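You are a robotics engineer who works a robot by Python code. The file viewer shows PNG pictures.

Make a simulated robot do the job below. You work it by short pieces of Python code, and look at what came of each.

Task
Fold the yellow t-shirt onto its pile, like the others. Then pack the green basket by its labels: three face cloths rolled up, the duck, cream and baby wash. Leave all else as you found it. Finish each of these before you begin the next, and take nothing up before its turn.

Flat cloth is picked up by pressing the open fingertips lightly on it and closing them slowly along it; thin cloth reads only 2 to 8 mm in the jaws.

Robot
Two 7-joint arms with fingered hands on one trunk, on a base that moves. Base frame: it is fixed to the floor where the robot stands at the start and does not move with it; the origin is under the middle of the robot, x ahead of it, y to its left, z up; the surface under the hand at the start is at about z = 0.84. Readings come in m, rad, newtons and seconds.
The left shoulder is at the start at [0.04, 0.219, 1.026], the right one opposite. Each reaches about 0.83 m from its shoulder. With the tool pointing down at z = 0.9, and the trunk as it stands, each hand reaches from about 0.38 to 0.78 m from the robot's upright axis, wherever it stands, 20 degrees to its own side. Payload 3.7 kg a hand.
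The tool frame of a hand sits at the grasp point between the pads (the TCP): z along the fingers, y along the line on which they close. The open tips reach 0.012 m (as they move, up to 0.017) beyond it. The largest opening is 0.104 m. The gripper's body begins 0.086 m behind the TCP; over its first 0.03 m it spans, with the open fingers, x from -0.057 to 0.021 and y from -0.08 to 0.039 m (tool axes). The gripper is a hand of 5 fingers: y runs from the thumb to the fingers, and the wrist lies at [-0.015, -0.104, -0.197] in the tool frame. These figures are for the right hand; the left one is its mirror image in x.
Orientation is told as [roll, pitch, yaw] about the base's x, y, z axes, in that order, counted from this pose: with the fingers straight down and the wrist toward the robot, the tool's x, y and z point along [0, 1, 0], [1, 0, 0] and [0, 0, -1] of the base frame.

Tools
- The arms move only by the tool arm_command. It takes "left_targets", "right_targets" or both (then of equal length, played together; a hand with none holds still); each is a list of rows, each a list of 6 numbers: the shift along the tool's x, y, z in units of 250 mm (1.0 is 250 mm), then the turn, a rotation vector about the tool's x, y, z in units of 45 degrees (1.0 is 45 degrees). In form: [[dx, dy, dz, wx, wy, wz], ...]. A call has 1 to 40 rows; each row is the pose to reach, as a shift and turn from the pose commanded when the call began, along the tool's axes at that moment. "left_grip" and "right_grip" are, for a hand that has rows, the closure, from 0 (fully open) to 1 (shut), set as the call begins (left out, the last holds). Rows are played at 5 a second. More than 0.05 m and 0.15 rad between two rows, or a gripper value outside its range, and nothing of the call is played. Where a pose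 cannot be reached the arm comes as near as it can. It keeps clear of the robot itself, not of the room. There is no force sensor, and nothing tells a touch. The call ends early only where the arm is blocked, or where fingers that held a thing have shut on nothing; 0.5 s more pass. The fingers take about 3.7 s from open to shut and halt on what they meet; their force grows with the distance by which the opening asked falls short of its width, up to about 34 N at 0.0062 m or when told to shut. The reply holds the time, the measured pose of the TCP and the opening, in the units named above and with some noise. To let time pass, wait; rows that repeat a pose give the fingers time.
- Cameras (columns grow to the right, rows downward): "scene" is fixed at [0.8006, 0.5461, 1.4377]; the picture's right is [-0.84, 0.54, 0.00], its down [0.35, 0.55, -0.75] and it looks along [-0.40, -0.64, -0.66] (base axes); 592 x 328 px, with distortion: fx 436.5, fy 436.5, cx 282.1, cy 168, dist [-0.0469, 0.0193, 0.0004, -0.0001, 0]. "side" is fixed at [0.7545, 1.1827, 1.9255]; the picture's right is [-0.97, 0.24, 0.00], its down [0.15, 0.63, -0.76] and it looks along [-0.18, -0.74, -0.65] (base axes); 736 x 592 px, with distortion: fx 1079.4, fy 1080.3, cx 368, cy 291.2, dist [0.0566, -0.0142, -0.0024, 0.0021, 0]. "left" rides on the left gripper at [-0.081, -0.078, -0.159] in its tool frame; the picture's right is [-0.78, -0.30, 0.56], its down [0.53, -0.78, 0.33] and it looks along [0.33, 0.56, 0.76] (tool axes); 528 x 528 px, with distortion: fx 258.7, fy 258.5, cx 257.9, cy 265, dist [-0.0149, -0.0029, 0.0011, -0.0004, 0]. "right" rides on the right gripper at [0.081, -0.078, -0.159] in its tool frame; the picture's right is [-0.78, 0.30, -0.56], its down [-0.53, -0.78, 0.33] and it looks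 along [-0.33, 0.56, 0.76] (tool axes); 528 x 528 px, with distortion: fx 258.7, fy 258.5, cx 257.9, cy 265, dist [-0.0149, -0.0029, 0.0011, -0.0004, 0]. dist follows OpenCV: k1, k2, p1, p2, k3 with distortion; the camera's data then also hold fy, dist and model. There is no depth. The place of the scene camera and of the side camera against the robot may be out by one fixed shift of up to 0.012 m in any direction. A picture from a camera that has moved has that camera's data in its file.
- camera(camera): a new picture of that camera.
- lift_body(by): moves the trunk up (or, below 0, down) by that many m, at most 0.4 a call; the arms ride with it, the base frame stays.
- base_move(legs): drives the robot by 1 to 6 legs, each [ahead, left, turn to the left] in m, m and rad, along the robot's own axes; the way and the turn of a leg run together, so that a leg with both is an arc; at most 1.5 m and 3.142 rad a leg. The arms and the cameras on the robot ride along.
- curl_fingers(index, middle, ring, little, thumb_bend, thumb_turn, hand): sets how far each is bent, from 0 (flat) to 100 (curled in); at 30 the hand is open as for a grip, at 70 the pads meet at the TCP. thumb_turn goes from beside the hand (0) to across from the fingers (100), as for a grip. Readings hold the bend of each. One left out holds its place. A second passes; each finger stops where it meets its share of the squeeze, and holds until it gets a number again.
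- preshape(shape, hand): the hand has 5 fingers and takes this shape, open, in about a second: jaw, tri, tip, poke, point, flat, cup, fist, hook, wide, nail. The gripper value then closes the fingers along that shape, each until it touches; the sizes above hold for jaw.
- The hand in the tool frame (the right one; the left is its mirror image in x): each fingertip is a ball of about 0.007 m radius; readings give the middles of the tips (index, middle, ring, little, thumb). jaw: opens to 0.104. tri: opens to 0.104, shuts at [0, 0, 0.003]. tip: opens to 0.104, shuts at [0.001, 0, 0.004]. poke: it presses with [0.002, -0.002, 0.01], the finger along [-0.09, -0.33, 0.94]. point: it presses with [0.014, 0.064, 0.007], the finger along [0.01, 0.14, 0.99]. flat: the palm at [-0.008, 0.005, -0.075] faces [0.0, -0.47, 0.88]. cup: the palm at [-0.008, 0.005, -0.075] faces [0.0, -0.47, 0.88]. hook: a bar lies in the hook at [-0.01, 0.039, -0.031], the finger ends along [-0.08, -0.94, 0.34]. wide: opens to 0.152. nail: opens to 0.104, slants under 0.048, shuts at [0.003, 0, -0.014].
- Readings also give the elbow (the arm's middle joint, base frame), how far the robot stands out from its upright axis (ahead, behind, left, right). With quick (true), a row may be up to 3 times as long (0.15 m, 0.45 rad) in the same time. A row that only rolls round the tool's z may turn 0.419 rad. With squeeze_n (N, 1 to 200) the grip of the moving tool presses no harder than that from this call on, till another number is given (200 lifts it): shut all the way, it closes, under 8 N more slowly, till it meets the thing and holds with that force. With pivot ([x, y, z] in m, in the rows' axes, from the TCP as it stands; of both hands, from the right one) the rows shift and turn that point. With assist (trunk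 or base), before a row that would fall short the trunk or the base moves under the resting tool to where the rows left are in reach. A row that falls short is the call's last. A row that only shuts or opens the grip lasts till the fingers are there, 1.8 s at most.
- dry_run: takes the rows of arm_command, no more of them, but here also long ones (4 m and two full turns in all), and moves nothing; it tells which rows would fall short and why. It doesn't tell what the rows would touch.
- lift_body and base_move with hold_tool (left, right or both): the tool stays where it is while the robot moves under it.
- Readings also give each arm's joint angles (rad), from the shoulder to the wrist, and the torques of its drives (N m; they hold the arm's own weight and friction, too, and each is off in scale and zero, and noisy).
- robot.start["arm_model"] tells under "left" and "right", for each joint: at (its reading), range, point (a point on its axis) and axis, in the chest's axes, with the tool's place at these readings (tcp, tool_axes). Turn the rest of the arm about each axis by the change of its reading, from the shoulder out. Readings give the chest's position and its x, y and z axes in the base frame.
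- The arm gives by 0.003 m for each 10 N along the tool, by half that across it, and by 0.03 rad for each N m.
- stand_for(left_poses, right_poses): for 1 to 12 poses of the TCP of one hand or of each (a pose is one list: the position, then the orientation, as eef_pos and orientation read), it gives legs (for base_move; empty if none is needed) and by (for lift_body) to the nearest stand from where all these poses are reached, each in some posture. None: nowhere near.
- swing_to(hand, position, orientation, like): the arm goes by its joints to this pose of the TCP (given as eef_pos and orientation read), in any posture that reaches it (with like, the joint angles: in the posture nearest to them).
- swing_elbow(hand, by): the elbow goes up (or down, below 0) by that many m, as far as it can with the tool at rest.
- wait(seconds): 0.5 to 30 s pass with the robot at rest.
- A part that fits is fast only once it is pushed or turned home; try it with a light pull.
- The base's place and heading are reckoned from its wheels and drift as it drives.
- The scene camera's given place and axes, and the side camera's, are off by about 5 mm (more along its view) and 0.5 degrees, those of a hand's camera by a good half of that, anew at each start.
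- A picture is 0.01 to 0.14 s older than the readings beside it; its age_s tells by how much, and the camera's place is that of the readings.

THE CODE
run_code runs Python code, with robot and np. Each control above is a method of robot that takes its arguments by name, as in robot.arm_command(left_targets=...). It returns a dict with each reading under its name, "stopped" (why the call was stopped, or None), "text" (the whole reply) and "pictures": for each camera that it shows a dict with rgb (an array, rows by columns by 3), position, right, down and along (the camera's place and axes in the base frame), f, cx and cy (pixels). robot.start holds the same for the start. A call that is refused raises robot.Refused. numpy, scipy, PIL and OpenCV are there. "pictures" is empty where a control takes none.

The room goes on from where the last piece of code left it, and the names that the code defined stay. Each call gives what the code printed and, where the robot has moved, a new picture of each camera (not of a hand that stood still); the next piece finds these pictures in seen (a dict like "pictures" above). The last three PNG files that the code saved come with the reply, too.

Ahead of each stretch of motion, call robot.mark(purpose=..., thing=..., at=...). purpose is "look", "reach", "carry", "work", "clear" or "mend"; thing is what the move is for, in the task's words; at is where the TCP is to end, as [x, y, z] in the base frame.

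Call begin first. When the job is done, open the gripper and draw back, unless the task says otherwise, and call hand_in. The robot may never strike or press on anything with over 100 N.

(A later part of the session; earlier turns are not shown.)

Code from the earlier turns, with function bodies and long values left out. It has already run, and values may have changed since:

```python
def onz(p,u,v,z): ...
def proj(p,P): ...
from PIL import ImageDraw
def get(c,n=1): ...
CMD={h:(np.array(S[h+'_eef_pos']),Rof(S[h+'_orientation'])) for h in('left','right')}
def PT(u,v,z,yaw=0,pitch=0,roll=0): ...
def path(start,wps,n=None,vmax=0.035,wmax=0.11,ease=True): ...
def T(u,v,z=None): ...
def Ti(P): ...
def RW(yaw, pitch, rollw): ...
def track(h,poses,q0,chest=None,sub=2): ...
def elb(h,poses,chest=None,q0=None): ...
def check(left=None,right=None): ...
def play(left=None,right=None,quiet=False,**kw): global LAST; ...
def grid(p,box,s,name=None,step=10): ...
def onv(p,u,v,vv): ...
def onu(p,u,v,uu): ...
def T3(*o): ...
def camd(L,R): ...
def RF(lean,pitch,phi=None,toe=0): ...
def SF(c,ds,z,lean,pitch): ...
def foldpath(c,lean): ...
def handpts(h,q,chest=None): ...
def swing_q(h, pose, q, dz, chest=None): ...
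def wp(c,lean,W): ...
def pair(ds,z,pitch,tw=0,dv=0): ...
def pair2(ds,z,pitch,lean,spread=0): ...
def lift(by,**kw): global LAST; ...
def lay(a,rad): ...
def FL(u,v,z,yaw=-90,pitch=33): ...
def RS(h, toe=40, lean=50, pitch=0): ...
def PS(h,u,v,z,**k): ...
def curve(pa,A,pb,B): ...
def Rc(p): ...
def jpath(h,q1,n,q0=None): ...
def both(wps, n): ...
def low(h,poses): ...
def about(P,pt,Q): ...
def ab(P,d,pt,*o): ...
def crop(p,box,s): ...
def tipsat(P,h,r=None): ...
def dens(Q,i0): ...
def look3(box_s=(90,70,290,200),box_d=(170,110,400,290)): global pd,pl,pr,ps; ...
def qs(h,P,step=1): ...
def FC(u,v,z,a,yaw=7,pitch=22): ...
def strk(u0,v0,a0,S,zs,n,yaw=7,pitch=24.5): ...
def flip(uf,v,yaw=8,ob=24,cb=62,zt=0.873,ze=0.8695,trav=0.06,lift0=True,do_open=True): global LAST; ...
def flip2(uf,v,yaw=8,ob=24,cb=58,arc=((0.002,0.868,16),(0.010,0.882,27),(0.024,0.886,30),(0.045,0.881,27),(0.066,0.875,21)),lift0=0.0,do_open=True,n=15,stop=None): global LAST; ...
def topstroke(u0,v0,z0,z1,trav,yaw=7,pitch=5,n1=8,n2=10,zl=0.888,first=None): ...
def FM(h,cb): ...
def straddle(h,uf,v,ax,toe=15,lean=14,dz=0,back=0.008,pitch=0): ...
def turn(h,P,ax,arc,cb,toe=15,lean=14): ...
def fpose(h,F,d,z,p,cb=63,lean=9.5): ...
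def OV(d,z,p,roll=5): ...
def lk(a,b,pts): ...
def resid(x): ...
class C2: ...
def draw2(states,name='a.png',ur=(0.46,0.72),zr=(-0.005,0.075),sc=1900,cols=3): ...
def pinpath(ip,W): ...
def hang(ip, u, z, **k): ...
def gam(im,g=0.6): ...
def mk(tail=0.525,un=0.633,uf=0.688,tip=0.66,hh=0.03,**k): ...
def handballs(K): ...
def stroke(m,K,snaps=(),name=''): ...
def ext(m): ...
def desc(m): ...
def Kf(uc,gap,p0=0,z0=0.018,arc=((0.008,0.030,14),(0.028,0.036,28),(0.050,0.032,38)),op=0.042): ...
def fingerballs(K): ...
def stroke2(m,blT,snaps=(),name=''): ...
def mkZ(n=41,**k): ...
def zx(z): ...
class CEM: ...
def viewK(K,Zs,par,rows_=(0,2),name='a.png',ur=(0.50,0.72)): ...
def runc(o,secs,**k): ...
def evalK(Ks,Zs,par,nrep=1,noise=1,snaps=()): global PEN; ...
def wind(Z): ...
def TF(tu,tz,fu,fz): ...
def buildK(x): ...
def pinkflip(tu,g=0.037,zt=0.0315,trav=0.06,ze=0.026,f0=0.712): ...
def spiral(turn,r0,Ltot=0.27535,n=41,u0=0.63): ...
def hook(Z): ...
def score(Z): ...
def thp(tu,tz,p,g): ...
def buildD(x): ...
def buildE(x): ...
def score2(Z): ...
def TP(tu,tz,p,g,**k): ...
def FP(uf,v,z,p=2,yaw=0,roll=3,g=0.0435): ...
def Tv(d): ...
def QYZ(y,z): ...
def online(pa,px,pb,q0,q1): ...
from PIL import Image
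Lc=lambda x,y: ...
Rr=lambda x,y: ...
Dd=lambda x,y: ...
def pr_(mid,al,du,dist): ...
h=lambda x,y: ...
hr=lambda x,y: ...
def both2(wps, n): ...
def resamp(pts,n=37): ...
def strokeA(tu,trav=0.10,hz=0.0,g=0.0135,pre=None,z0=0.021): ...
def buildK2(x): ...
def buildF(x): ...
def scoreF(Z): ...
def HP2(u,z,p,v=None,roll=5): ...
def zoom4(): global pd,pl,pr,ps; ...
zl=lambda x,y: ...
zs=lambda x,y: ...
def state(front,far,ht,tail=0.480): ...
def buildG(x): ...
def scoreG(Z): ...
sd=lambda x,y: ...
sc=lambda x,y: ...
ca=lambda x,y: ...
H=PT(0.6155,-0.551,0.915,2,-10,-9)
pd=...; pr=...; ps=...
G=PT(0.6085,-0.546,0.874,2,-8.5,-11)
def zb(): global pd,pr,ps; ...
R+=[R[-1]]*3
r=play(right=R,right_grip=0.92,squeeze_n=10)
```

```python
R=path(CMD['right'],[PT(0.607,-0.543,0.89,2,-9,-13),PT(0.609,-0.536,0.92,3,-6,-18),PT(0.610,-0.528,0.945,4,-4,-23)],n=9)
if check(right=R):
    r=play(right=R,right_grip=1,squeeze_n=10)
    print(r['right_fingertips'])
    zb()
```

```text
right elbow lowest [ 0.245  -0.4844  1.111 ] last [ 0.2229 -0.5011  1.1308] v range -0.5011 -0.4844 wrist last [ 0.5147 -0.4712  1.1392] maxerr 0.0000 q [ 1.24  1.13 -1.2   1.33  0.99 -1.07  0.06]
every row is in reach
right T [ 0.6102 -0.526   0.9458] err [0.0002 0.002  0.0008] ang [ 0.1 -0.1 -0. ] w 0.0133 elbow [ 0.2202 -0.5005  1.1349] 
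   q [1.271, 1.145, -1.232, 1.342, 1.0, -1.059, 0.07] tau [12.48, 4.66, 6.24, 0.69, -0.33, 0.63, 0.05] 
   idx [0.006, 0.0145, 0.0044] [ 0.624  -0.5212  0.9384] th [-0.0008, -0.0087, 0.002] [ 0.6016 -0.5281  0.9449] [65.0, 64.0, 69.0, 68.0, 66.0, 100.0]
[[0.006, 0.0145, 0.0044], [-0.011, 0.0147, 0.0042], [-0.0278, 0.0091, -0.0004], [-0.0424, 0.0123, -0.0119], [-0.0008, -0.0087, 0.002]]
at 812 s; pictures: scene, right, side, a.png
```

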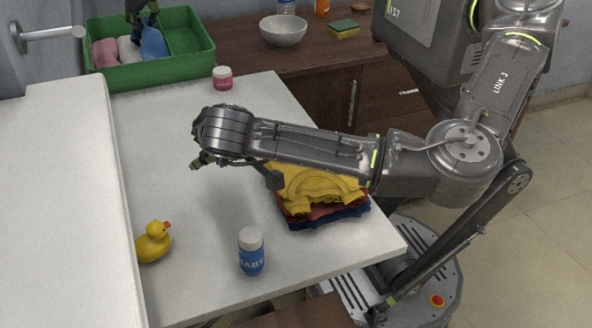

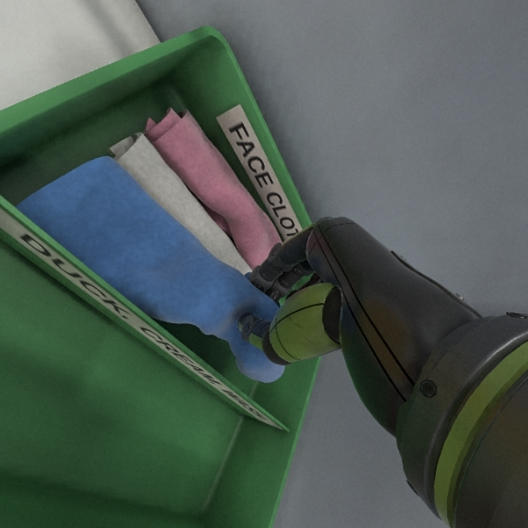

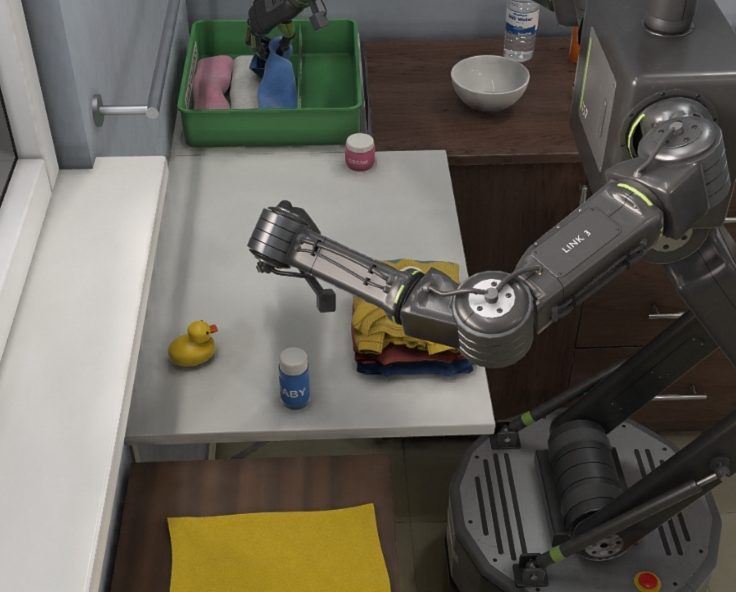

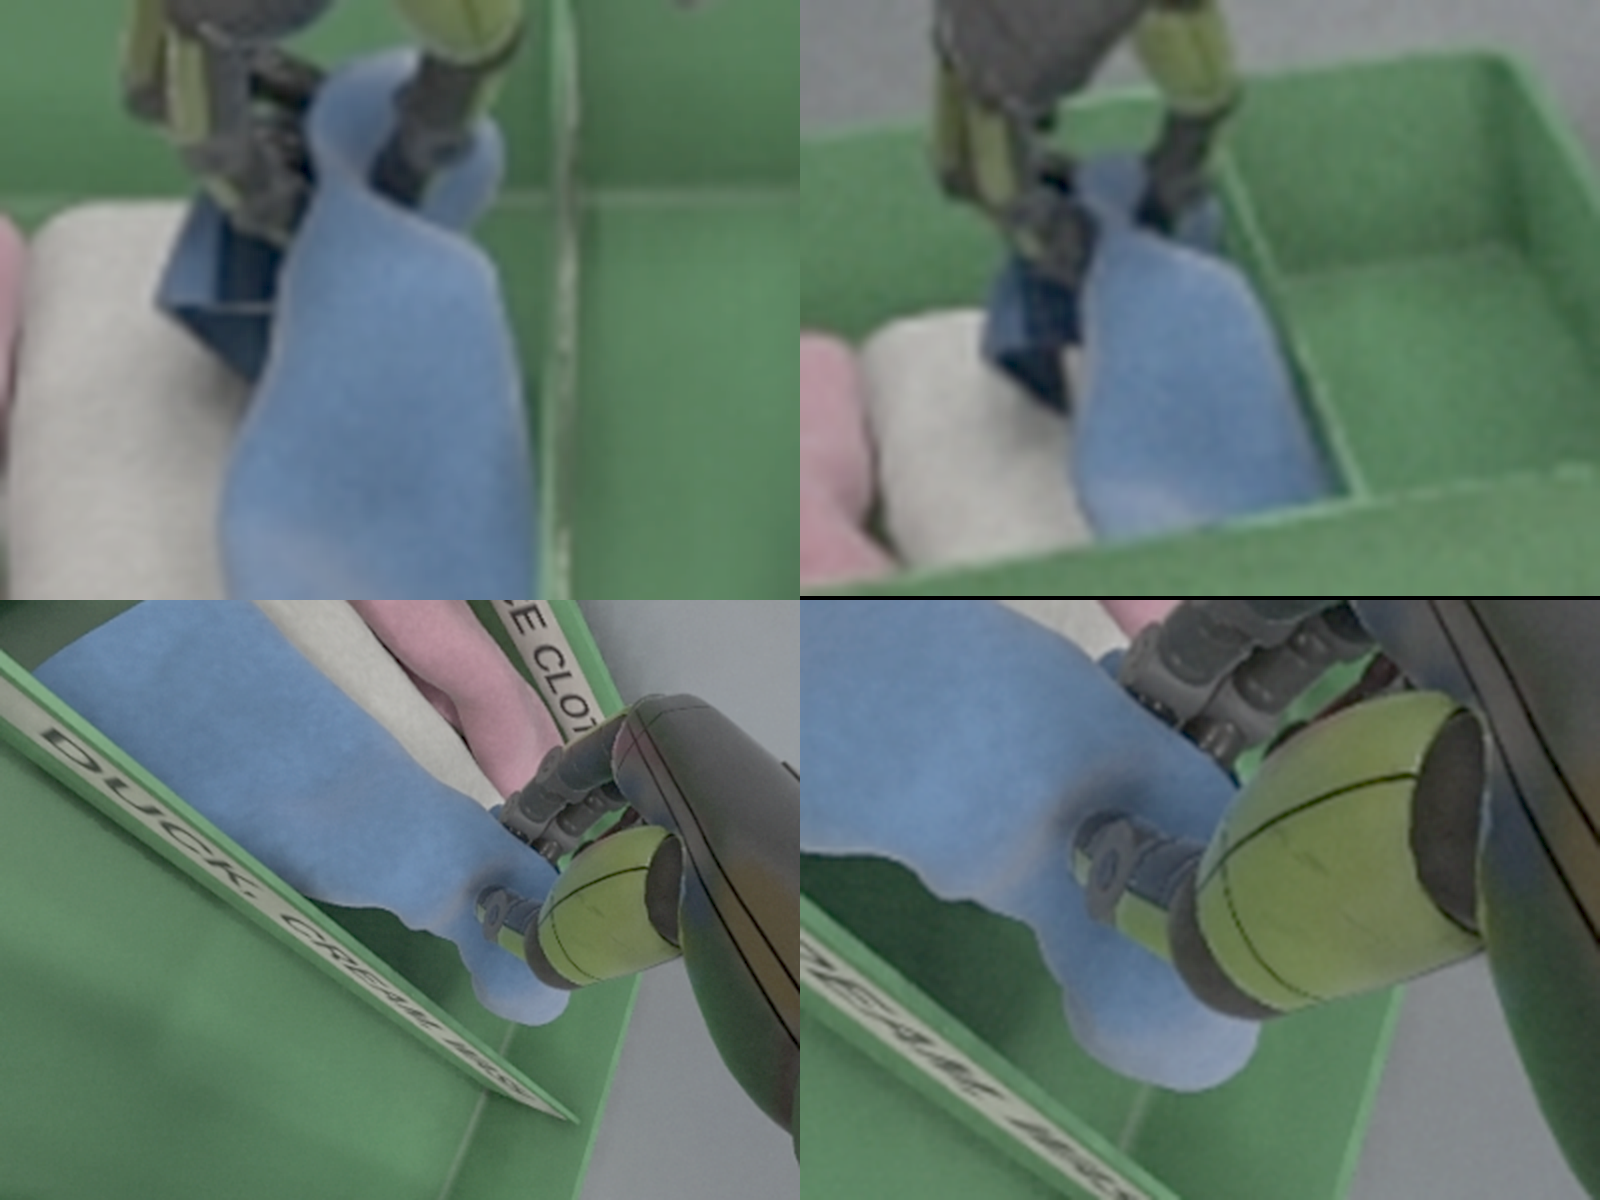

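```python
pd=get('side',6); ps=get('scene',6)
W=Image.new('RGB',(1600,1000)); W.paste(crop(pd,(244,32,300,102),14.28),(0,0)); W.paste(crop(ps,(124,10,168,65),18.18),(800,0))
a=np.array(W).astype(float); a=255*(a/255)**0.5; Image.fromarray(a.astype(np.uint8)).save('a.png')
zs=lambda x,y:(230+x/8,30+y/8); zc=lambda x,y:(110+(x-800)/8.9,y/8.9); zr=lambda x,y:(170+(x-800)/4,260+(y-600)/4)
print('corner',T3((pd,*zs(158,304)),(ps,*zc(983,350))))
print('low',T3((pd,*zs(248,380)),(ps,*zc(1065,412))))
print('hump',T3((pd,*zs(400,52)),(ps,*zc(1120,152))), T3((pd,*zs(495,150)),(pr,*zr(1200,1088))),T3((pd,*zs(495,150)),(ps,*zc(1220,215))))
print('upper',T3((pd,*zs(200,195)),(ps,*zc(1015,255))))
```

```text
corner (array([ 0.6615, -0.5393,  0.9022]), [0.0001, 0.0001])
low (array([ 0.6413, -0.5529,  0.8726]), [0.0016, 0.0016])
hump (array([ 0.6039, -0.6   ,  0.9354]), [0.0005, 0.0005]) (array([ 0.5872, -0.6273,  0.9042]), [0.0098, 0.0098]) (array([ 0.5797, -0.5692,  0.9238]), [0.0015, 0.0015])
upper (array([ 0.6471, -0.5181,  0.9411]), [0.0011, 0.0011])
at 812 s; pictures: a.png
```

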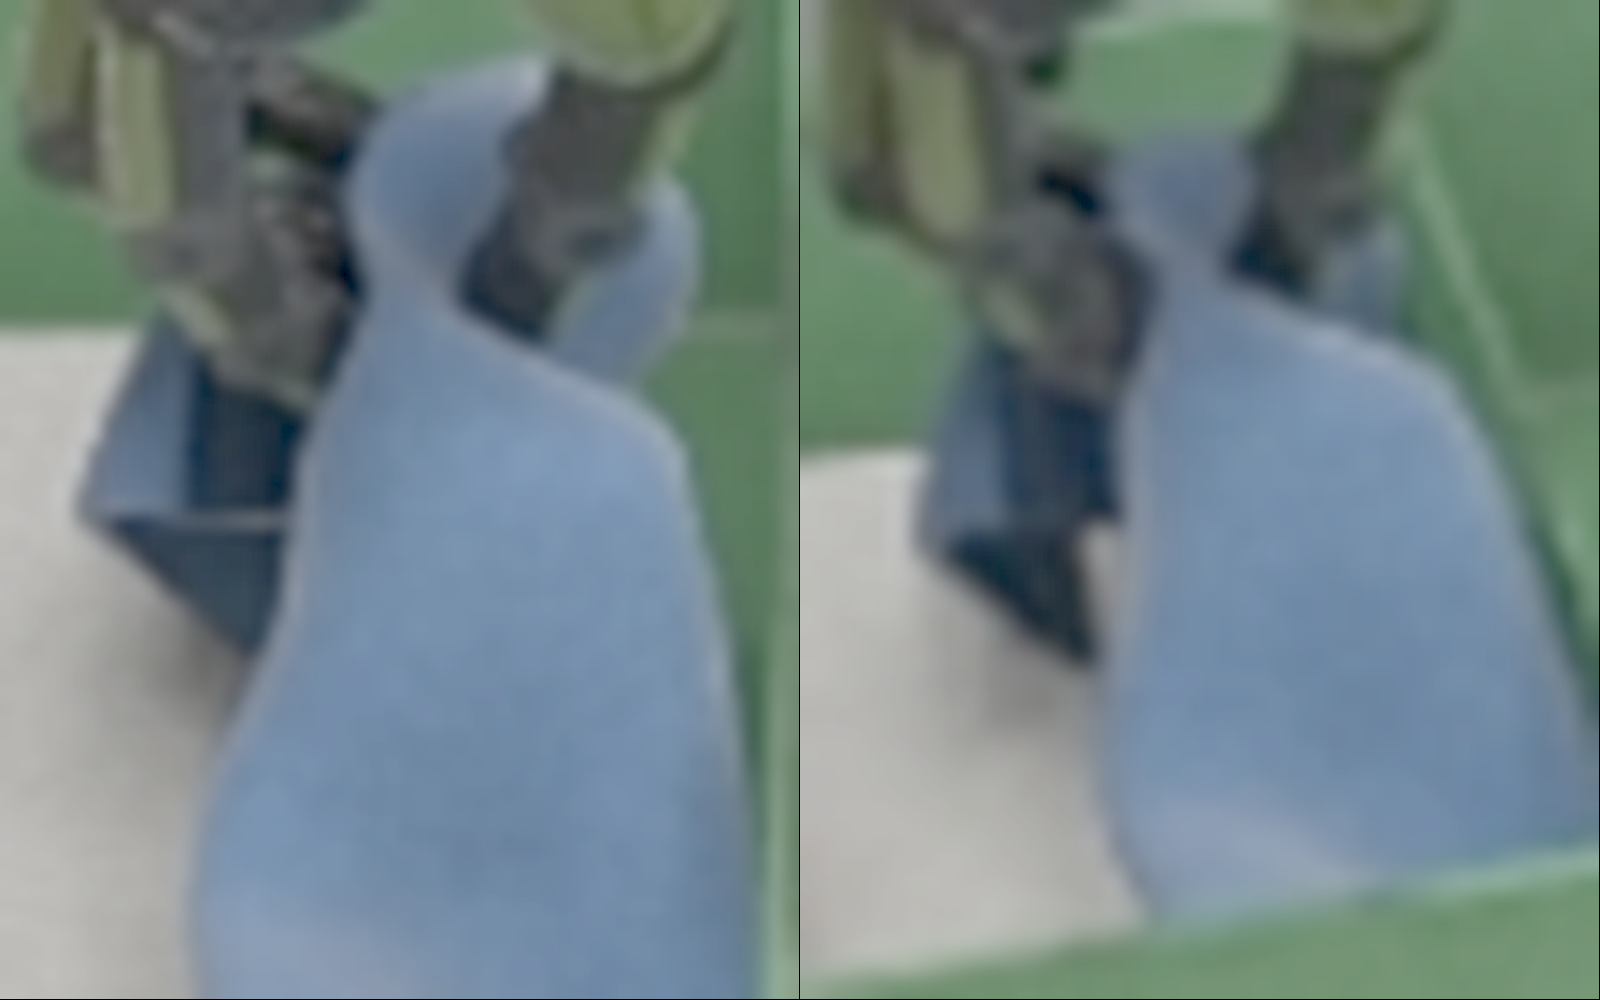

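```python
R=path(CMD['right'],[PT(0.610,-0.538,0.964,4,-4,-25),PT(0.608,-0.596,0.96,3,-4,-25)],n=8)
if check(right=R):
    r=play(right=R,squeeze_n=10)
    pd=get('side',6); ps=get('scene',6); pr=get('right',2)
    W=Image.new('RGB',(1600,1000)); W.paste(crop(pd,(240,15,310,102),11.43),(0,0)); W.paste(crop(ps,(115,0,170,68),14.55),(800,0))
    a=np.array(W).astype(float); a=255*(a/255)**0.5; Image.fromarray(a.astype(np.uint8)).save('a.png')
    a=np.array(crop(pr,(0,130,360,460),3)).astype(float); a=255*(a/255)**0.6; Image.fromarray(a.astype(np.uint8)).save('b.png')
```

```text
right elbow lowest [ 0.2229 -0.5026  1.1359] last [ 0.2213 -0.5038  1.1391] v range -0.5041 -0.5026 wrist last [ 0.5132 -0.5311  1.1519] maxerr 0.0001 q [ 1.3   1.15 -1.22  1.14  1.07 -1.01 -0.15]
every row is in reach
right T [ 0.6083 -0.5944  0.9607] err [0.0003 0.0016 0.0007] ang [-0.1  0.  -0.1] w 0.0133 elbow [ 0.2185 -0.5017  1.139 ] 
   q [1.292, 1.152, -1.192, 1.155, 1.058, -1.019, -0.14] tau [12.08, 3.9, 5.77, 0.64, -0.41, 0.82, 0.09] 
   idx [0.006, 0.0145, 0.0044] [ 0.6221 -0.5901  0.9532] th [-0.0008, -0.0087, 0.002] [ 0.5996 -0.5964  0.9598] [65.0, 64.0, 69.0, 68.0, 66.0, 100.0]
at 815 s; pictures: scene, right, side, a.png, b.png
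```

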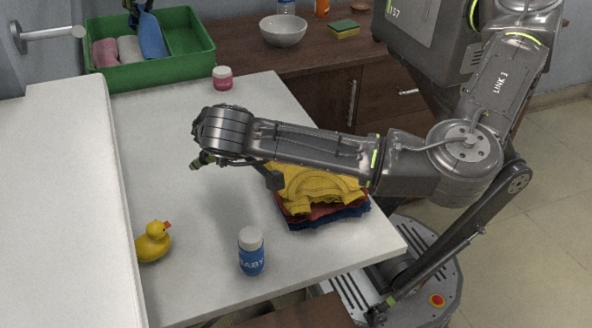

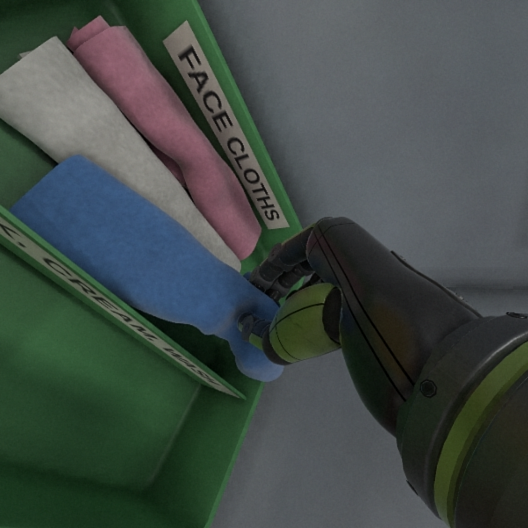

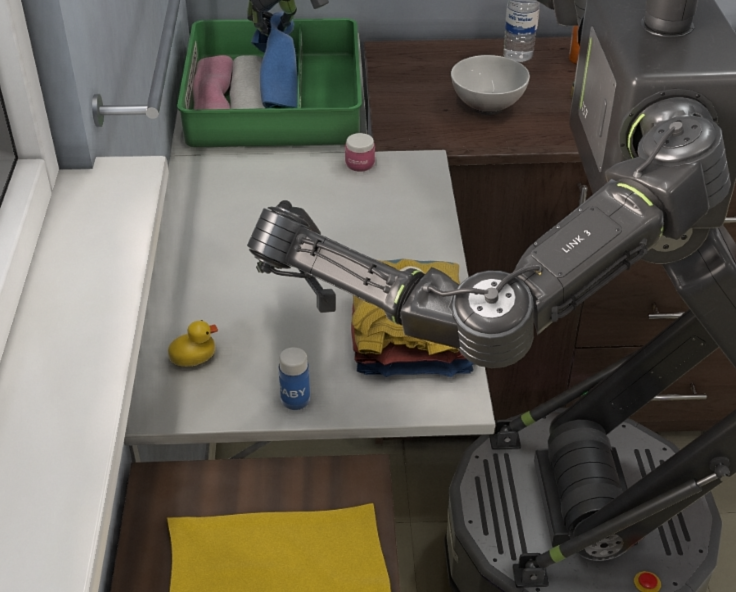

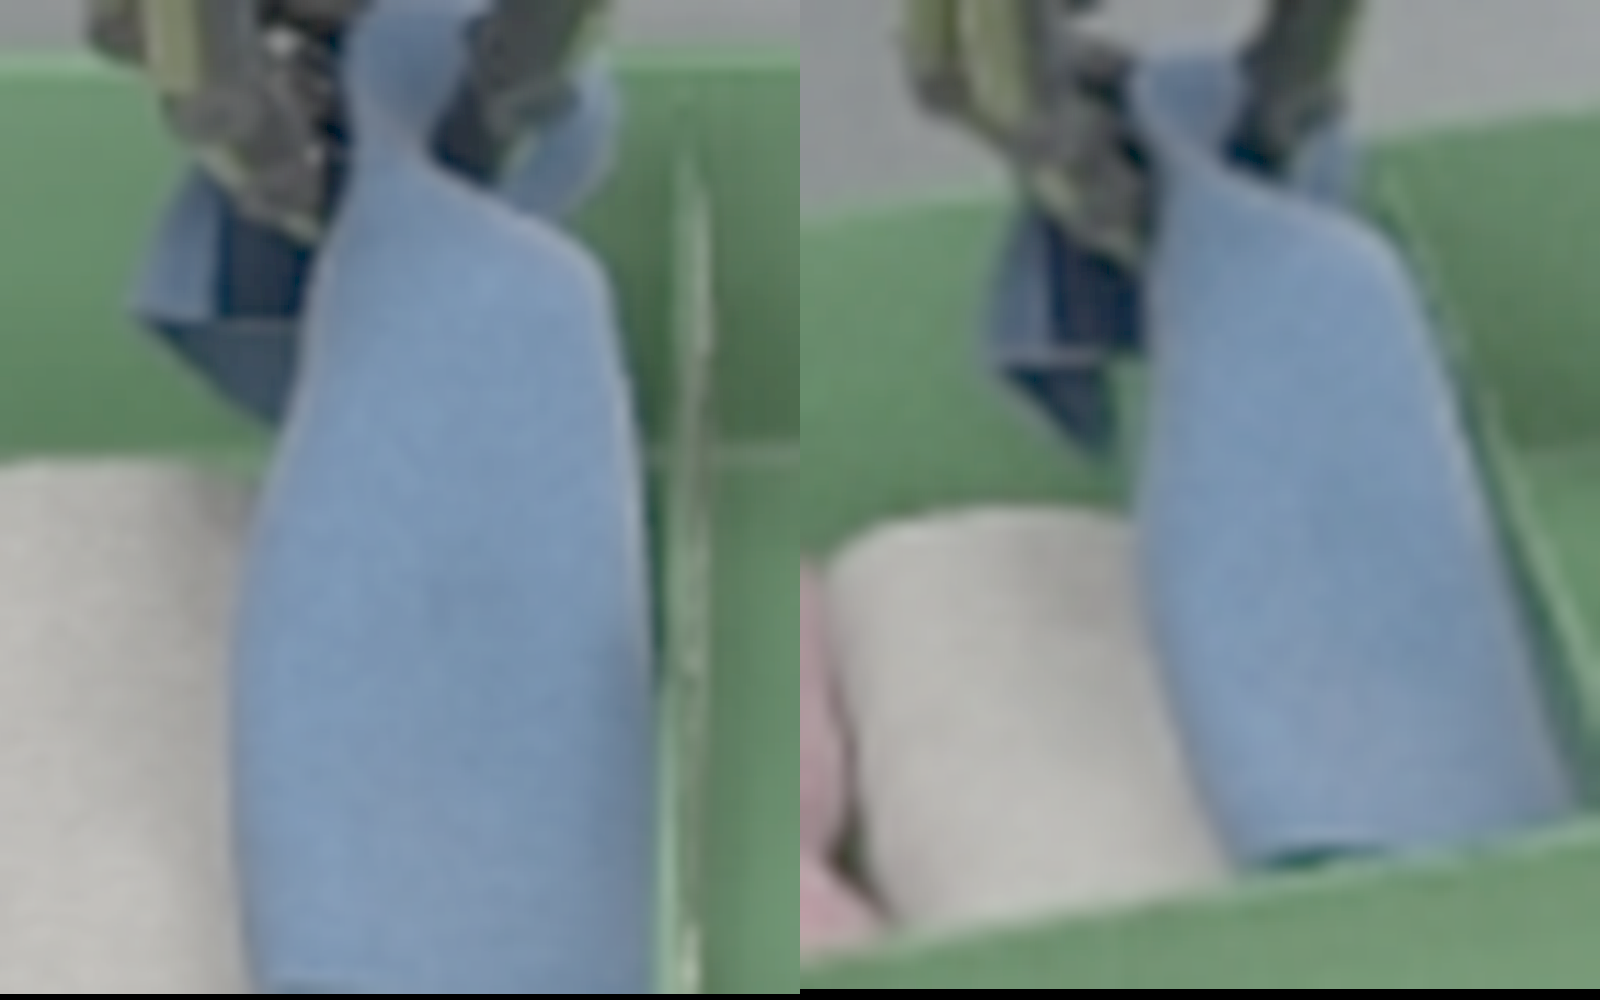

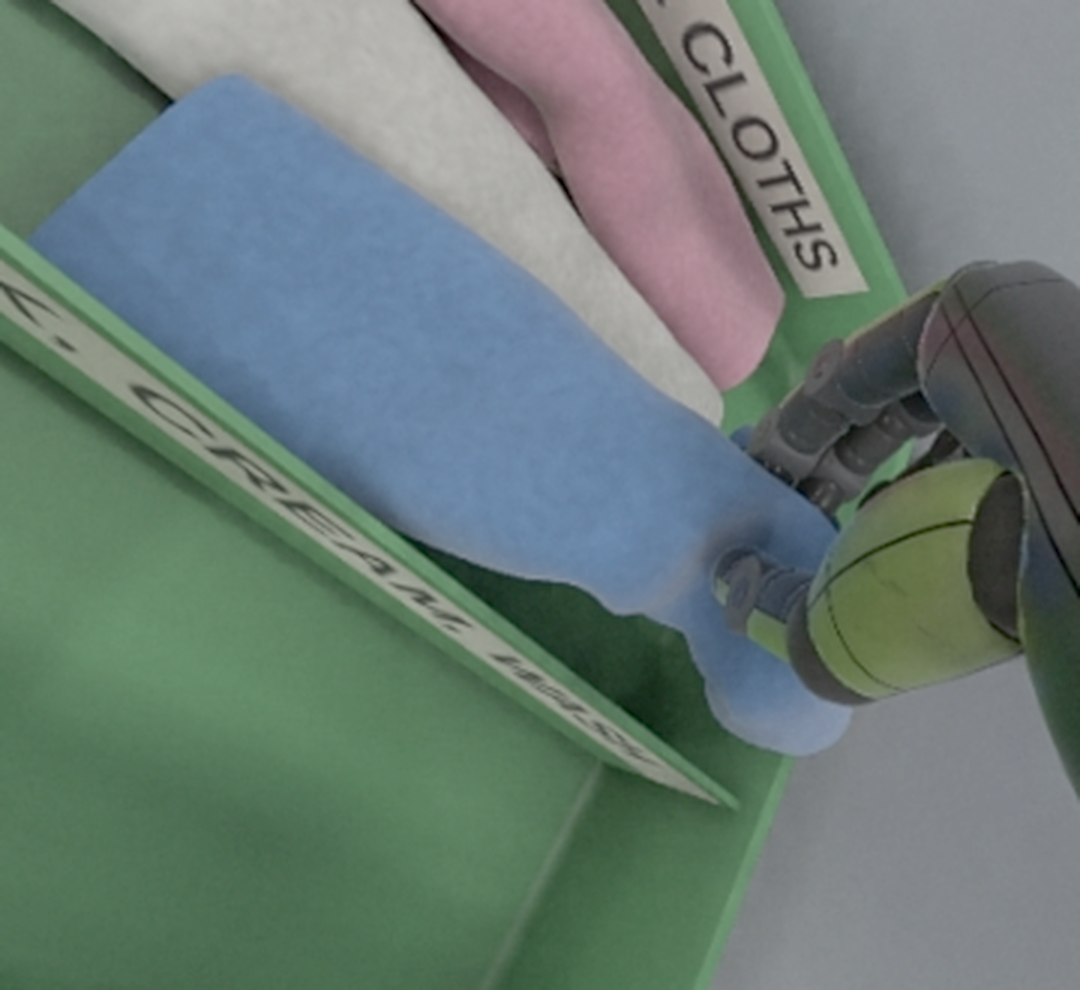

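```python
zs=lambda x,y:(240+x/11.43,15+y/11.43); zc=lambda x,y:(115+(x-800)/14.55,y/14.55); zr=lambda x,y:(x/3,130+y/3)
print('apex',T3((pd,*zs(135,312)),(ps,*zc(990,362)),(pr,*zr(738,430))))
print('crease bottom',T3((pd,*zs(218,320)),(ps,*zc(1050,355))))
print('crease top',T3((pd,*zs(218,200)),(ps,*zc(1045,215))))
print('low',T3((pd,*zs(290,435)),(ps,*zc(1097,462))))
print('ear',T3((pd,*zs(615,95)),(ps,*zc(1350,130)),(pr,*zr(720,705))))
print('left end',T3((pd,*zs(255,990)),(ps,*zc(1240,868)),(pr,*zr(235,75))))
print(Ti(pr['position']))
im=crop(pr,(150,240,350,440),5); im=Image.fromarray((255*(np.array(im)/255.)**0.55).astype(np.uint8)); d=ImageDraw.Draw(im)
for u_ in (0.58,0.60,0.62,0.64):
    for v_ in (-0.63,-0.66):
        for z_ in (0.89,0.92):
            x,y=(proj(pr,T(u_,v_,z_))[0]-[150,240])*5; d.ellipse([x-4,y-4,x+4,y+4],fill='red' if v_==-0.63 else 'yellow'); d.text((x+5,y),'%.2f/%.2f'%(u_,z_),fill='white')
im.save('a.png')
```

```text
apex (array([ 0.6591, -0.6131,  0.9161]), [0.0009, 0.0012, 0.0003])
crease bottom (array([ 0.6461, -0.6193,  0.9121]), [0.0002, 0.0002])
crease top (array([ 0.6421, -0.5774,  0.9562]), [0.0008, 0.0008])
low (array([ 0.639, -0.658,  0.871]), [0.002, 0.002])
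ear (array([ 0.577 , -0.6287,  0.9458]), [0.0016, 0.0015, 0.0022])
left end (array([ 0.6361, -0.4574,  0.8753]), [0.0018, 0.0013, 0.001])
[ 0.5283 -0.4571  1.0782]
at 815 s; pictures: a.png
```

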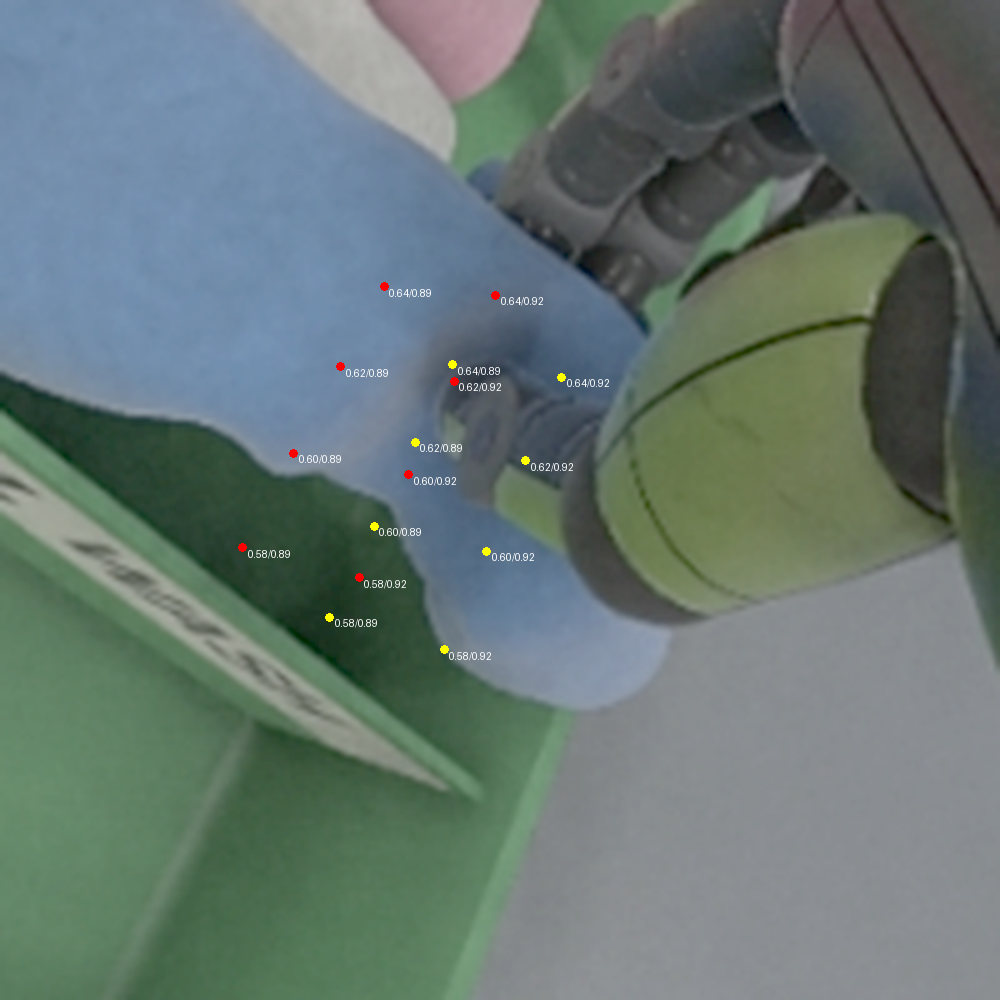

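```python
R=path(CMD['right'],[PT(0.6055,-0.603,0.937,2,-11,-26),PT(0.605,-0.594,0.918,2,-14,-25),PT(0.605,-0.574,0.901,2,-14,-23),PT(0.605,-0.556,0.887,2,-14,-20)],n=13)
if check(right=R):
    r=play(right=R,squeeze_n=10)
    pd=get('side',4); ps=get('scene',4); pr=get('right',2)
    W=Image.new('RGB',(1600,1000)); W.paste(crop(pd,(235,25,310,115),10.67),(0,0)); W.paste(crop(ps,(115,5,175,78),13.33),(800,0))
    a=np.array(W).astype(float); a=255*(a/255)**0.55; Image.fromarray(a.astype(np.uint8)).save('a.png')
    a=np.array(crop(pr,(0,80,380,460),2.8)).astype(float); a=255*(a/255)**0.6; Image.fromarray(a.astype(np.uint8)).save('b.png')
```

```text
right elbow lowest [ 0.2561 -0.4795  1.1158] last [ 0.2561 -0.4795  1.1158] v range -0.502 -0.4795 wrist last [ 0.5479 -0.5046  1.0971] maxerr 0.0000 q [ 1.24  1.   -1.23  1.01  1.1  -1.09 -0.13]
every row is in reach
right T [ 0.6049 -0.5549  0.8885] err [-0.0001  0.0011  0.0015] ang [ 0.   0.2 -0.2] w 0.0133 elbow [ 0.2544 -0.4773  1.1198] 
   q [1.248, 1.007, -1.251, 1.011, 1.114, -1.091, -0.126] tau [12.33, 3.21, 4.81, 0.99, -0.04, 0.46, 0.2] 
   idx [0.0061, 0.0122, 0.0038] [ 0.6152 -0.5501  0.88  ] th [-0.0008, -0.0087, 0.002] [ 0.5962 -0.5566  0.8891] [66.0, 65.0, 69.0, 68.0, 66.0, 100.0]
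at 818 s; pictures: scene, right, side, a.png, b.png
```

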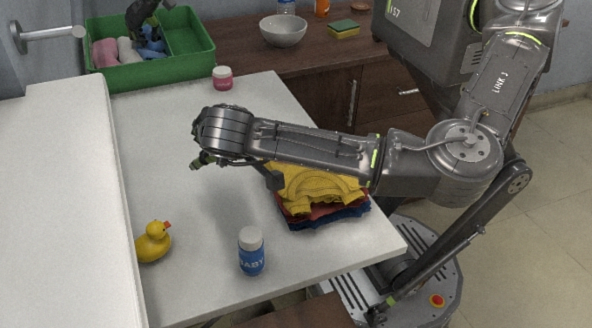

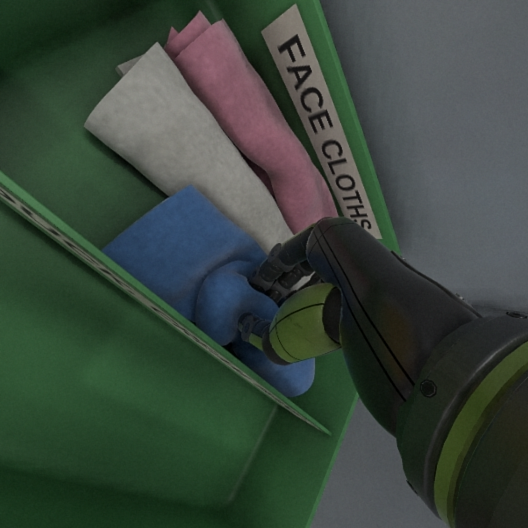

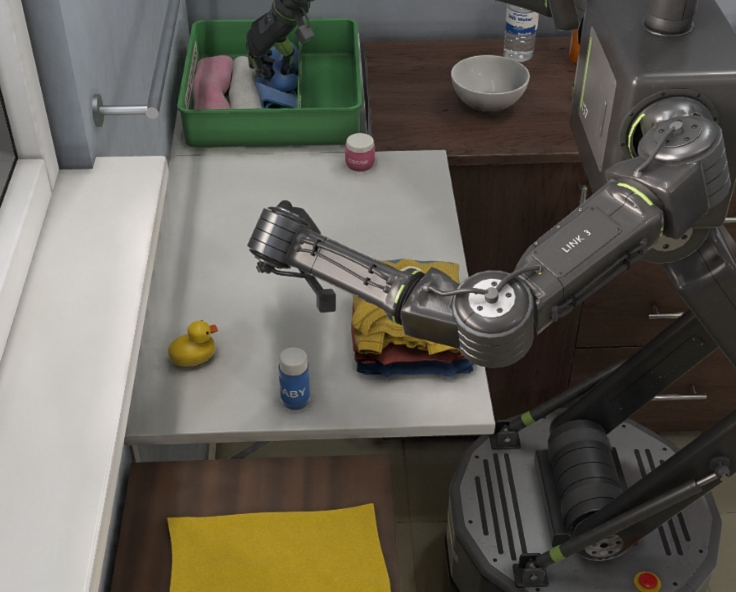

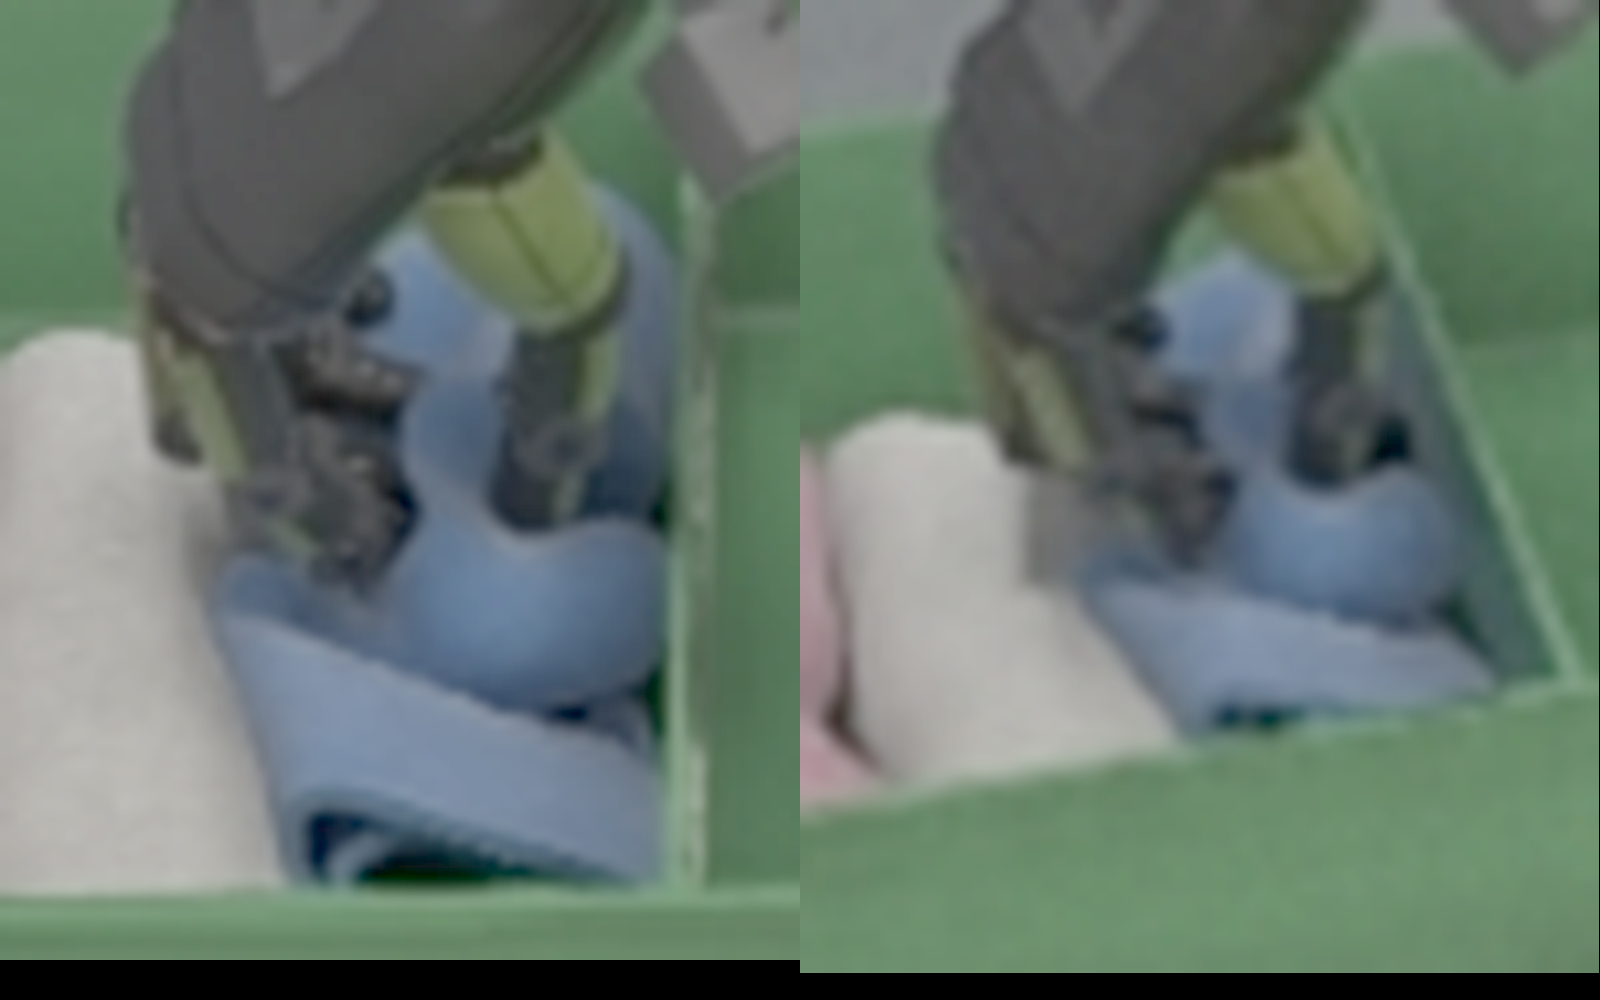

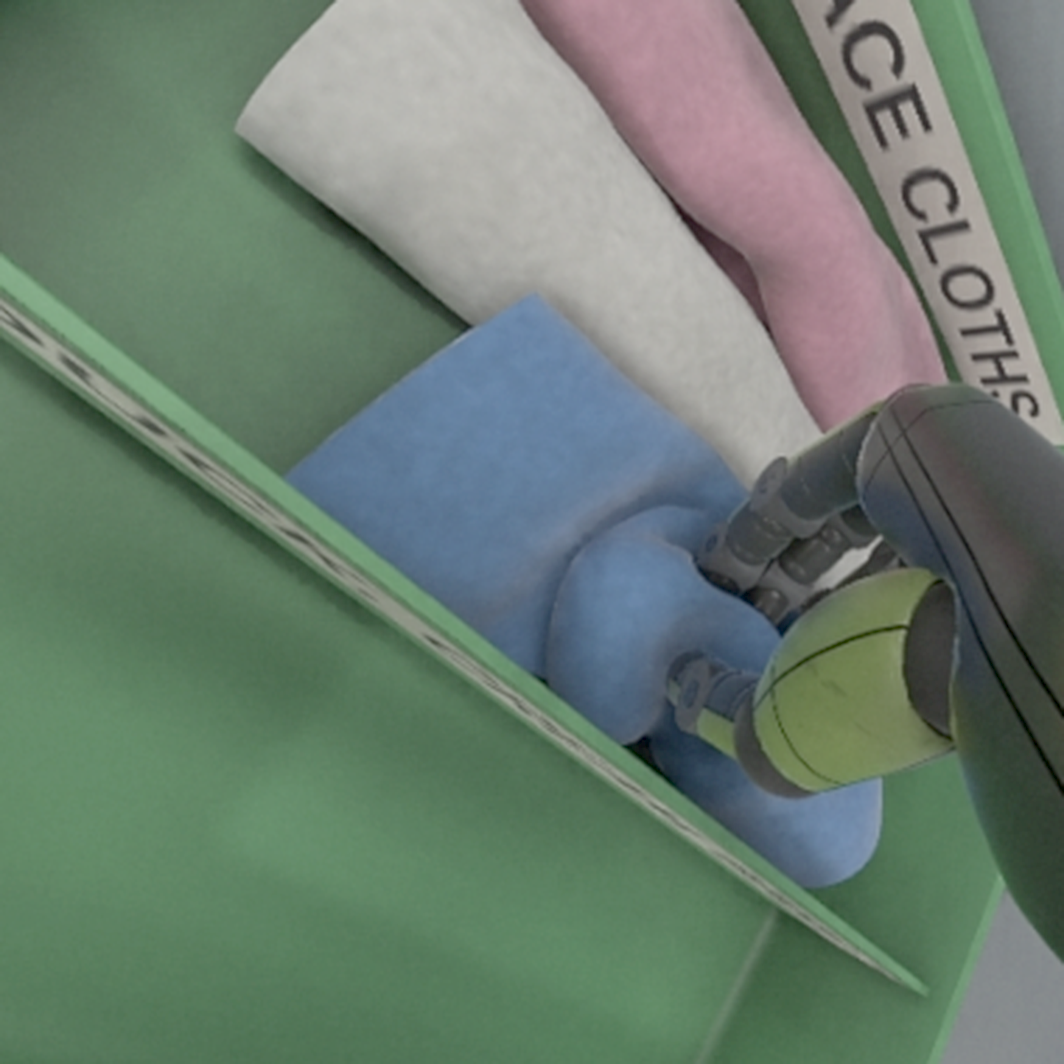

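```python
zs=lambda x,y:(235+x/10.67,25+y/10.67); zc=lambda x,y:(115+(x-800)/13.33,5+y/13.33); zr=lambda x,y:(x/2.8,80+y/2.8)
print('hump top near',T3((pd,*zs(600,185)),(pr,*zr(835,880))),T3((pd,*zs(620,200)),(pr,*zr(865,860))))
print('hump wall side',T3((pd,*zs(365,270)),(ps,*zc(1160,300))),T3((pd,*zs(420,235)),(ps,*zc(1235,250))))
print('left end',T3((pd,*zs(300,795)),(ps,*zc(1205,705)),(pr,*zr(537,295))))
print('S far',T3((pd,*zs(235,565)),(ps,*zc(1085,560))))
print('bulge',T3((pd,*zs(540,620)),(ps,*zc(1340,555))))
print('white right end',T3((pd,*zs(70,330)),(ps,*zc(900,412))))
print('white left end',Ti(onz(pr,*zr(237,130),0.858)))
```

```text
hump top near (array([ 0.5837, -0.6905,  0.8725]), [0.0032, 0.0032]) (array([ 0.5811, -0.6187,  0.9141]), [0.0043, 0.0043])
hump wall side (array([ 0.6235, -0.5764,  0.9175]), [0.0016, 0.0016]) (array([ 0.6097, -0.5354,  0.9442]), [0.0035, 0.0035])
left end (array([ 0.6359, -0.4626,  0.8782]), [0.001, 0.0017, 0.002])
S far (array([ 0.6504, -0.5631,  0.8667]), [0.0008, 0.0008])
bulge (array([ 0.5959, -0.5494,  0.8636]), [0.0009, 0.0009])
white right end (array([ 0.6819, -0.6276,  0.8793]), [0.0014, 0.0014])
white left end [ 0.6212 -0.4059  0.858 ]
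at 818 s; pictures: none, as the robot has not moved
```

```python
R=path(CMD['right'],[PT(0.605,-0.535,0.897,2,-14,-15),PT(0.605,-0.505,0.897,2,-13,-8)],n=7)
def zb2():
    global pd,ps,pr
    pd=get('side',4); ps=get('scene',4); pr=get('right',2)
    W=Image.new('RGB',(1600,1000)); W.paste(crop(pd,(235,25,310,115),10.67),(0,0)); W.paste(crop(ps,(115,5,175,78),13.33),(800,0))
    a=np.array(W).astype(float); a=255*(a/255)**0.55; Image.fromarray(a.astype(np.uint8)).save('a.png')
    a=np.array(crop(pr,(0,80,380,460),2.8)).astype(float); a=255*(a/255)**0.6; Image.fromarray(a.astype(np.uint8)).save('b.png')
if check(right=R):
    r=play(right=R,squeeze_n=10); zb2()
```

```text
right elbow lowest [ 0.2541 -0.4809  1.1187] last [ 0.2541 -0.4809  1.1187] v range -0.4809 -0.4795 wrist last [ 0.5472 -0.4944  1.1128] maxerr 0.0000 q [ 1.24  1.01 -1.19  1.06  1.25 -1.14 -0.05]
every row is in reach
right T [ 0.6055 -0.5038  0.8981] err [0.0005 0.0012 0.0011] ang [-0.1 -0.2 -0.1] w 0.0133 elbow [ 0.2506 -0.48    1.119 ] 
   q [1.229, 1.018, -1.176, 1.077, 1.246, -1.145, -0.042] tau [12.68, 4.8, 5.23, 1.25, 0.02, 0.72, 0.09] 
   idx [0.0061, 0.0122, 0.0038] [ 0.6161 -0.498   0.8909] th [-0.0008, -0.0087, 0.002] [ 0.5966 -0.5052  0.8982] [66.0, 65.0, 69.0, 68.0, 66.0, 100.0]
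at 820 s; pictures: scene, right, side, a.png, b.png
```

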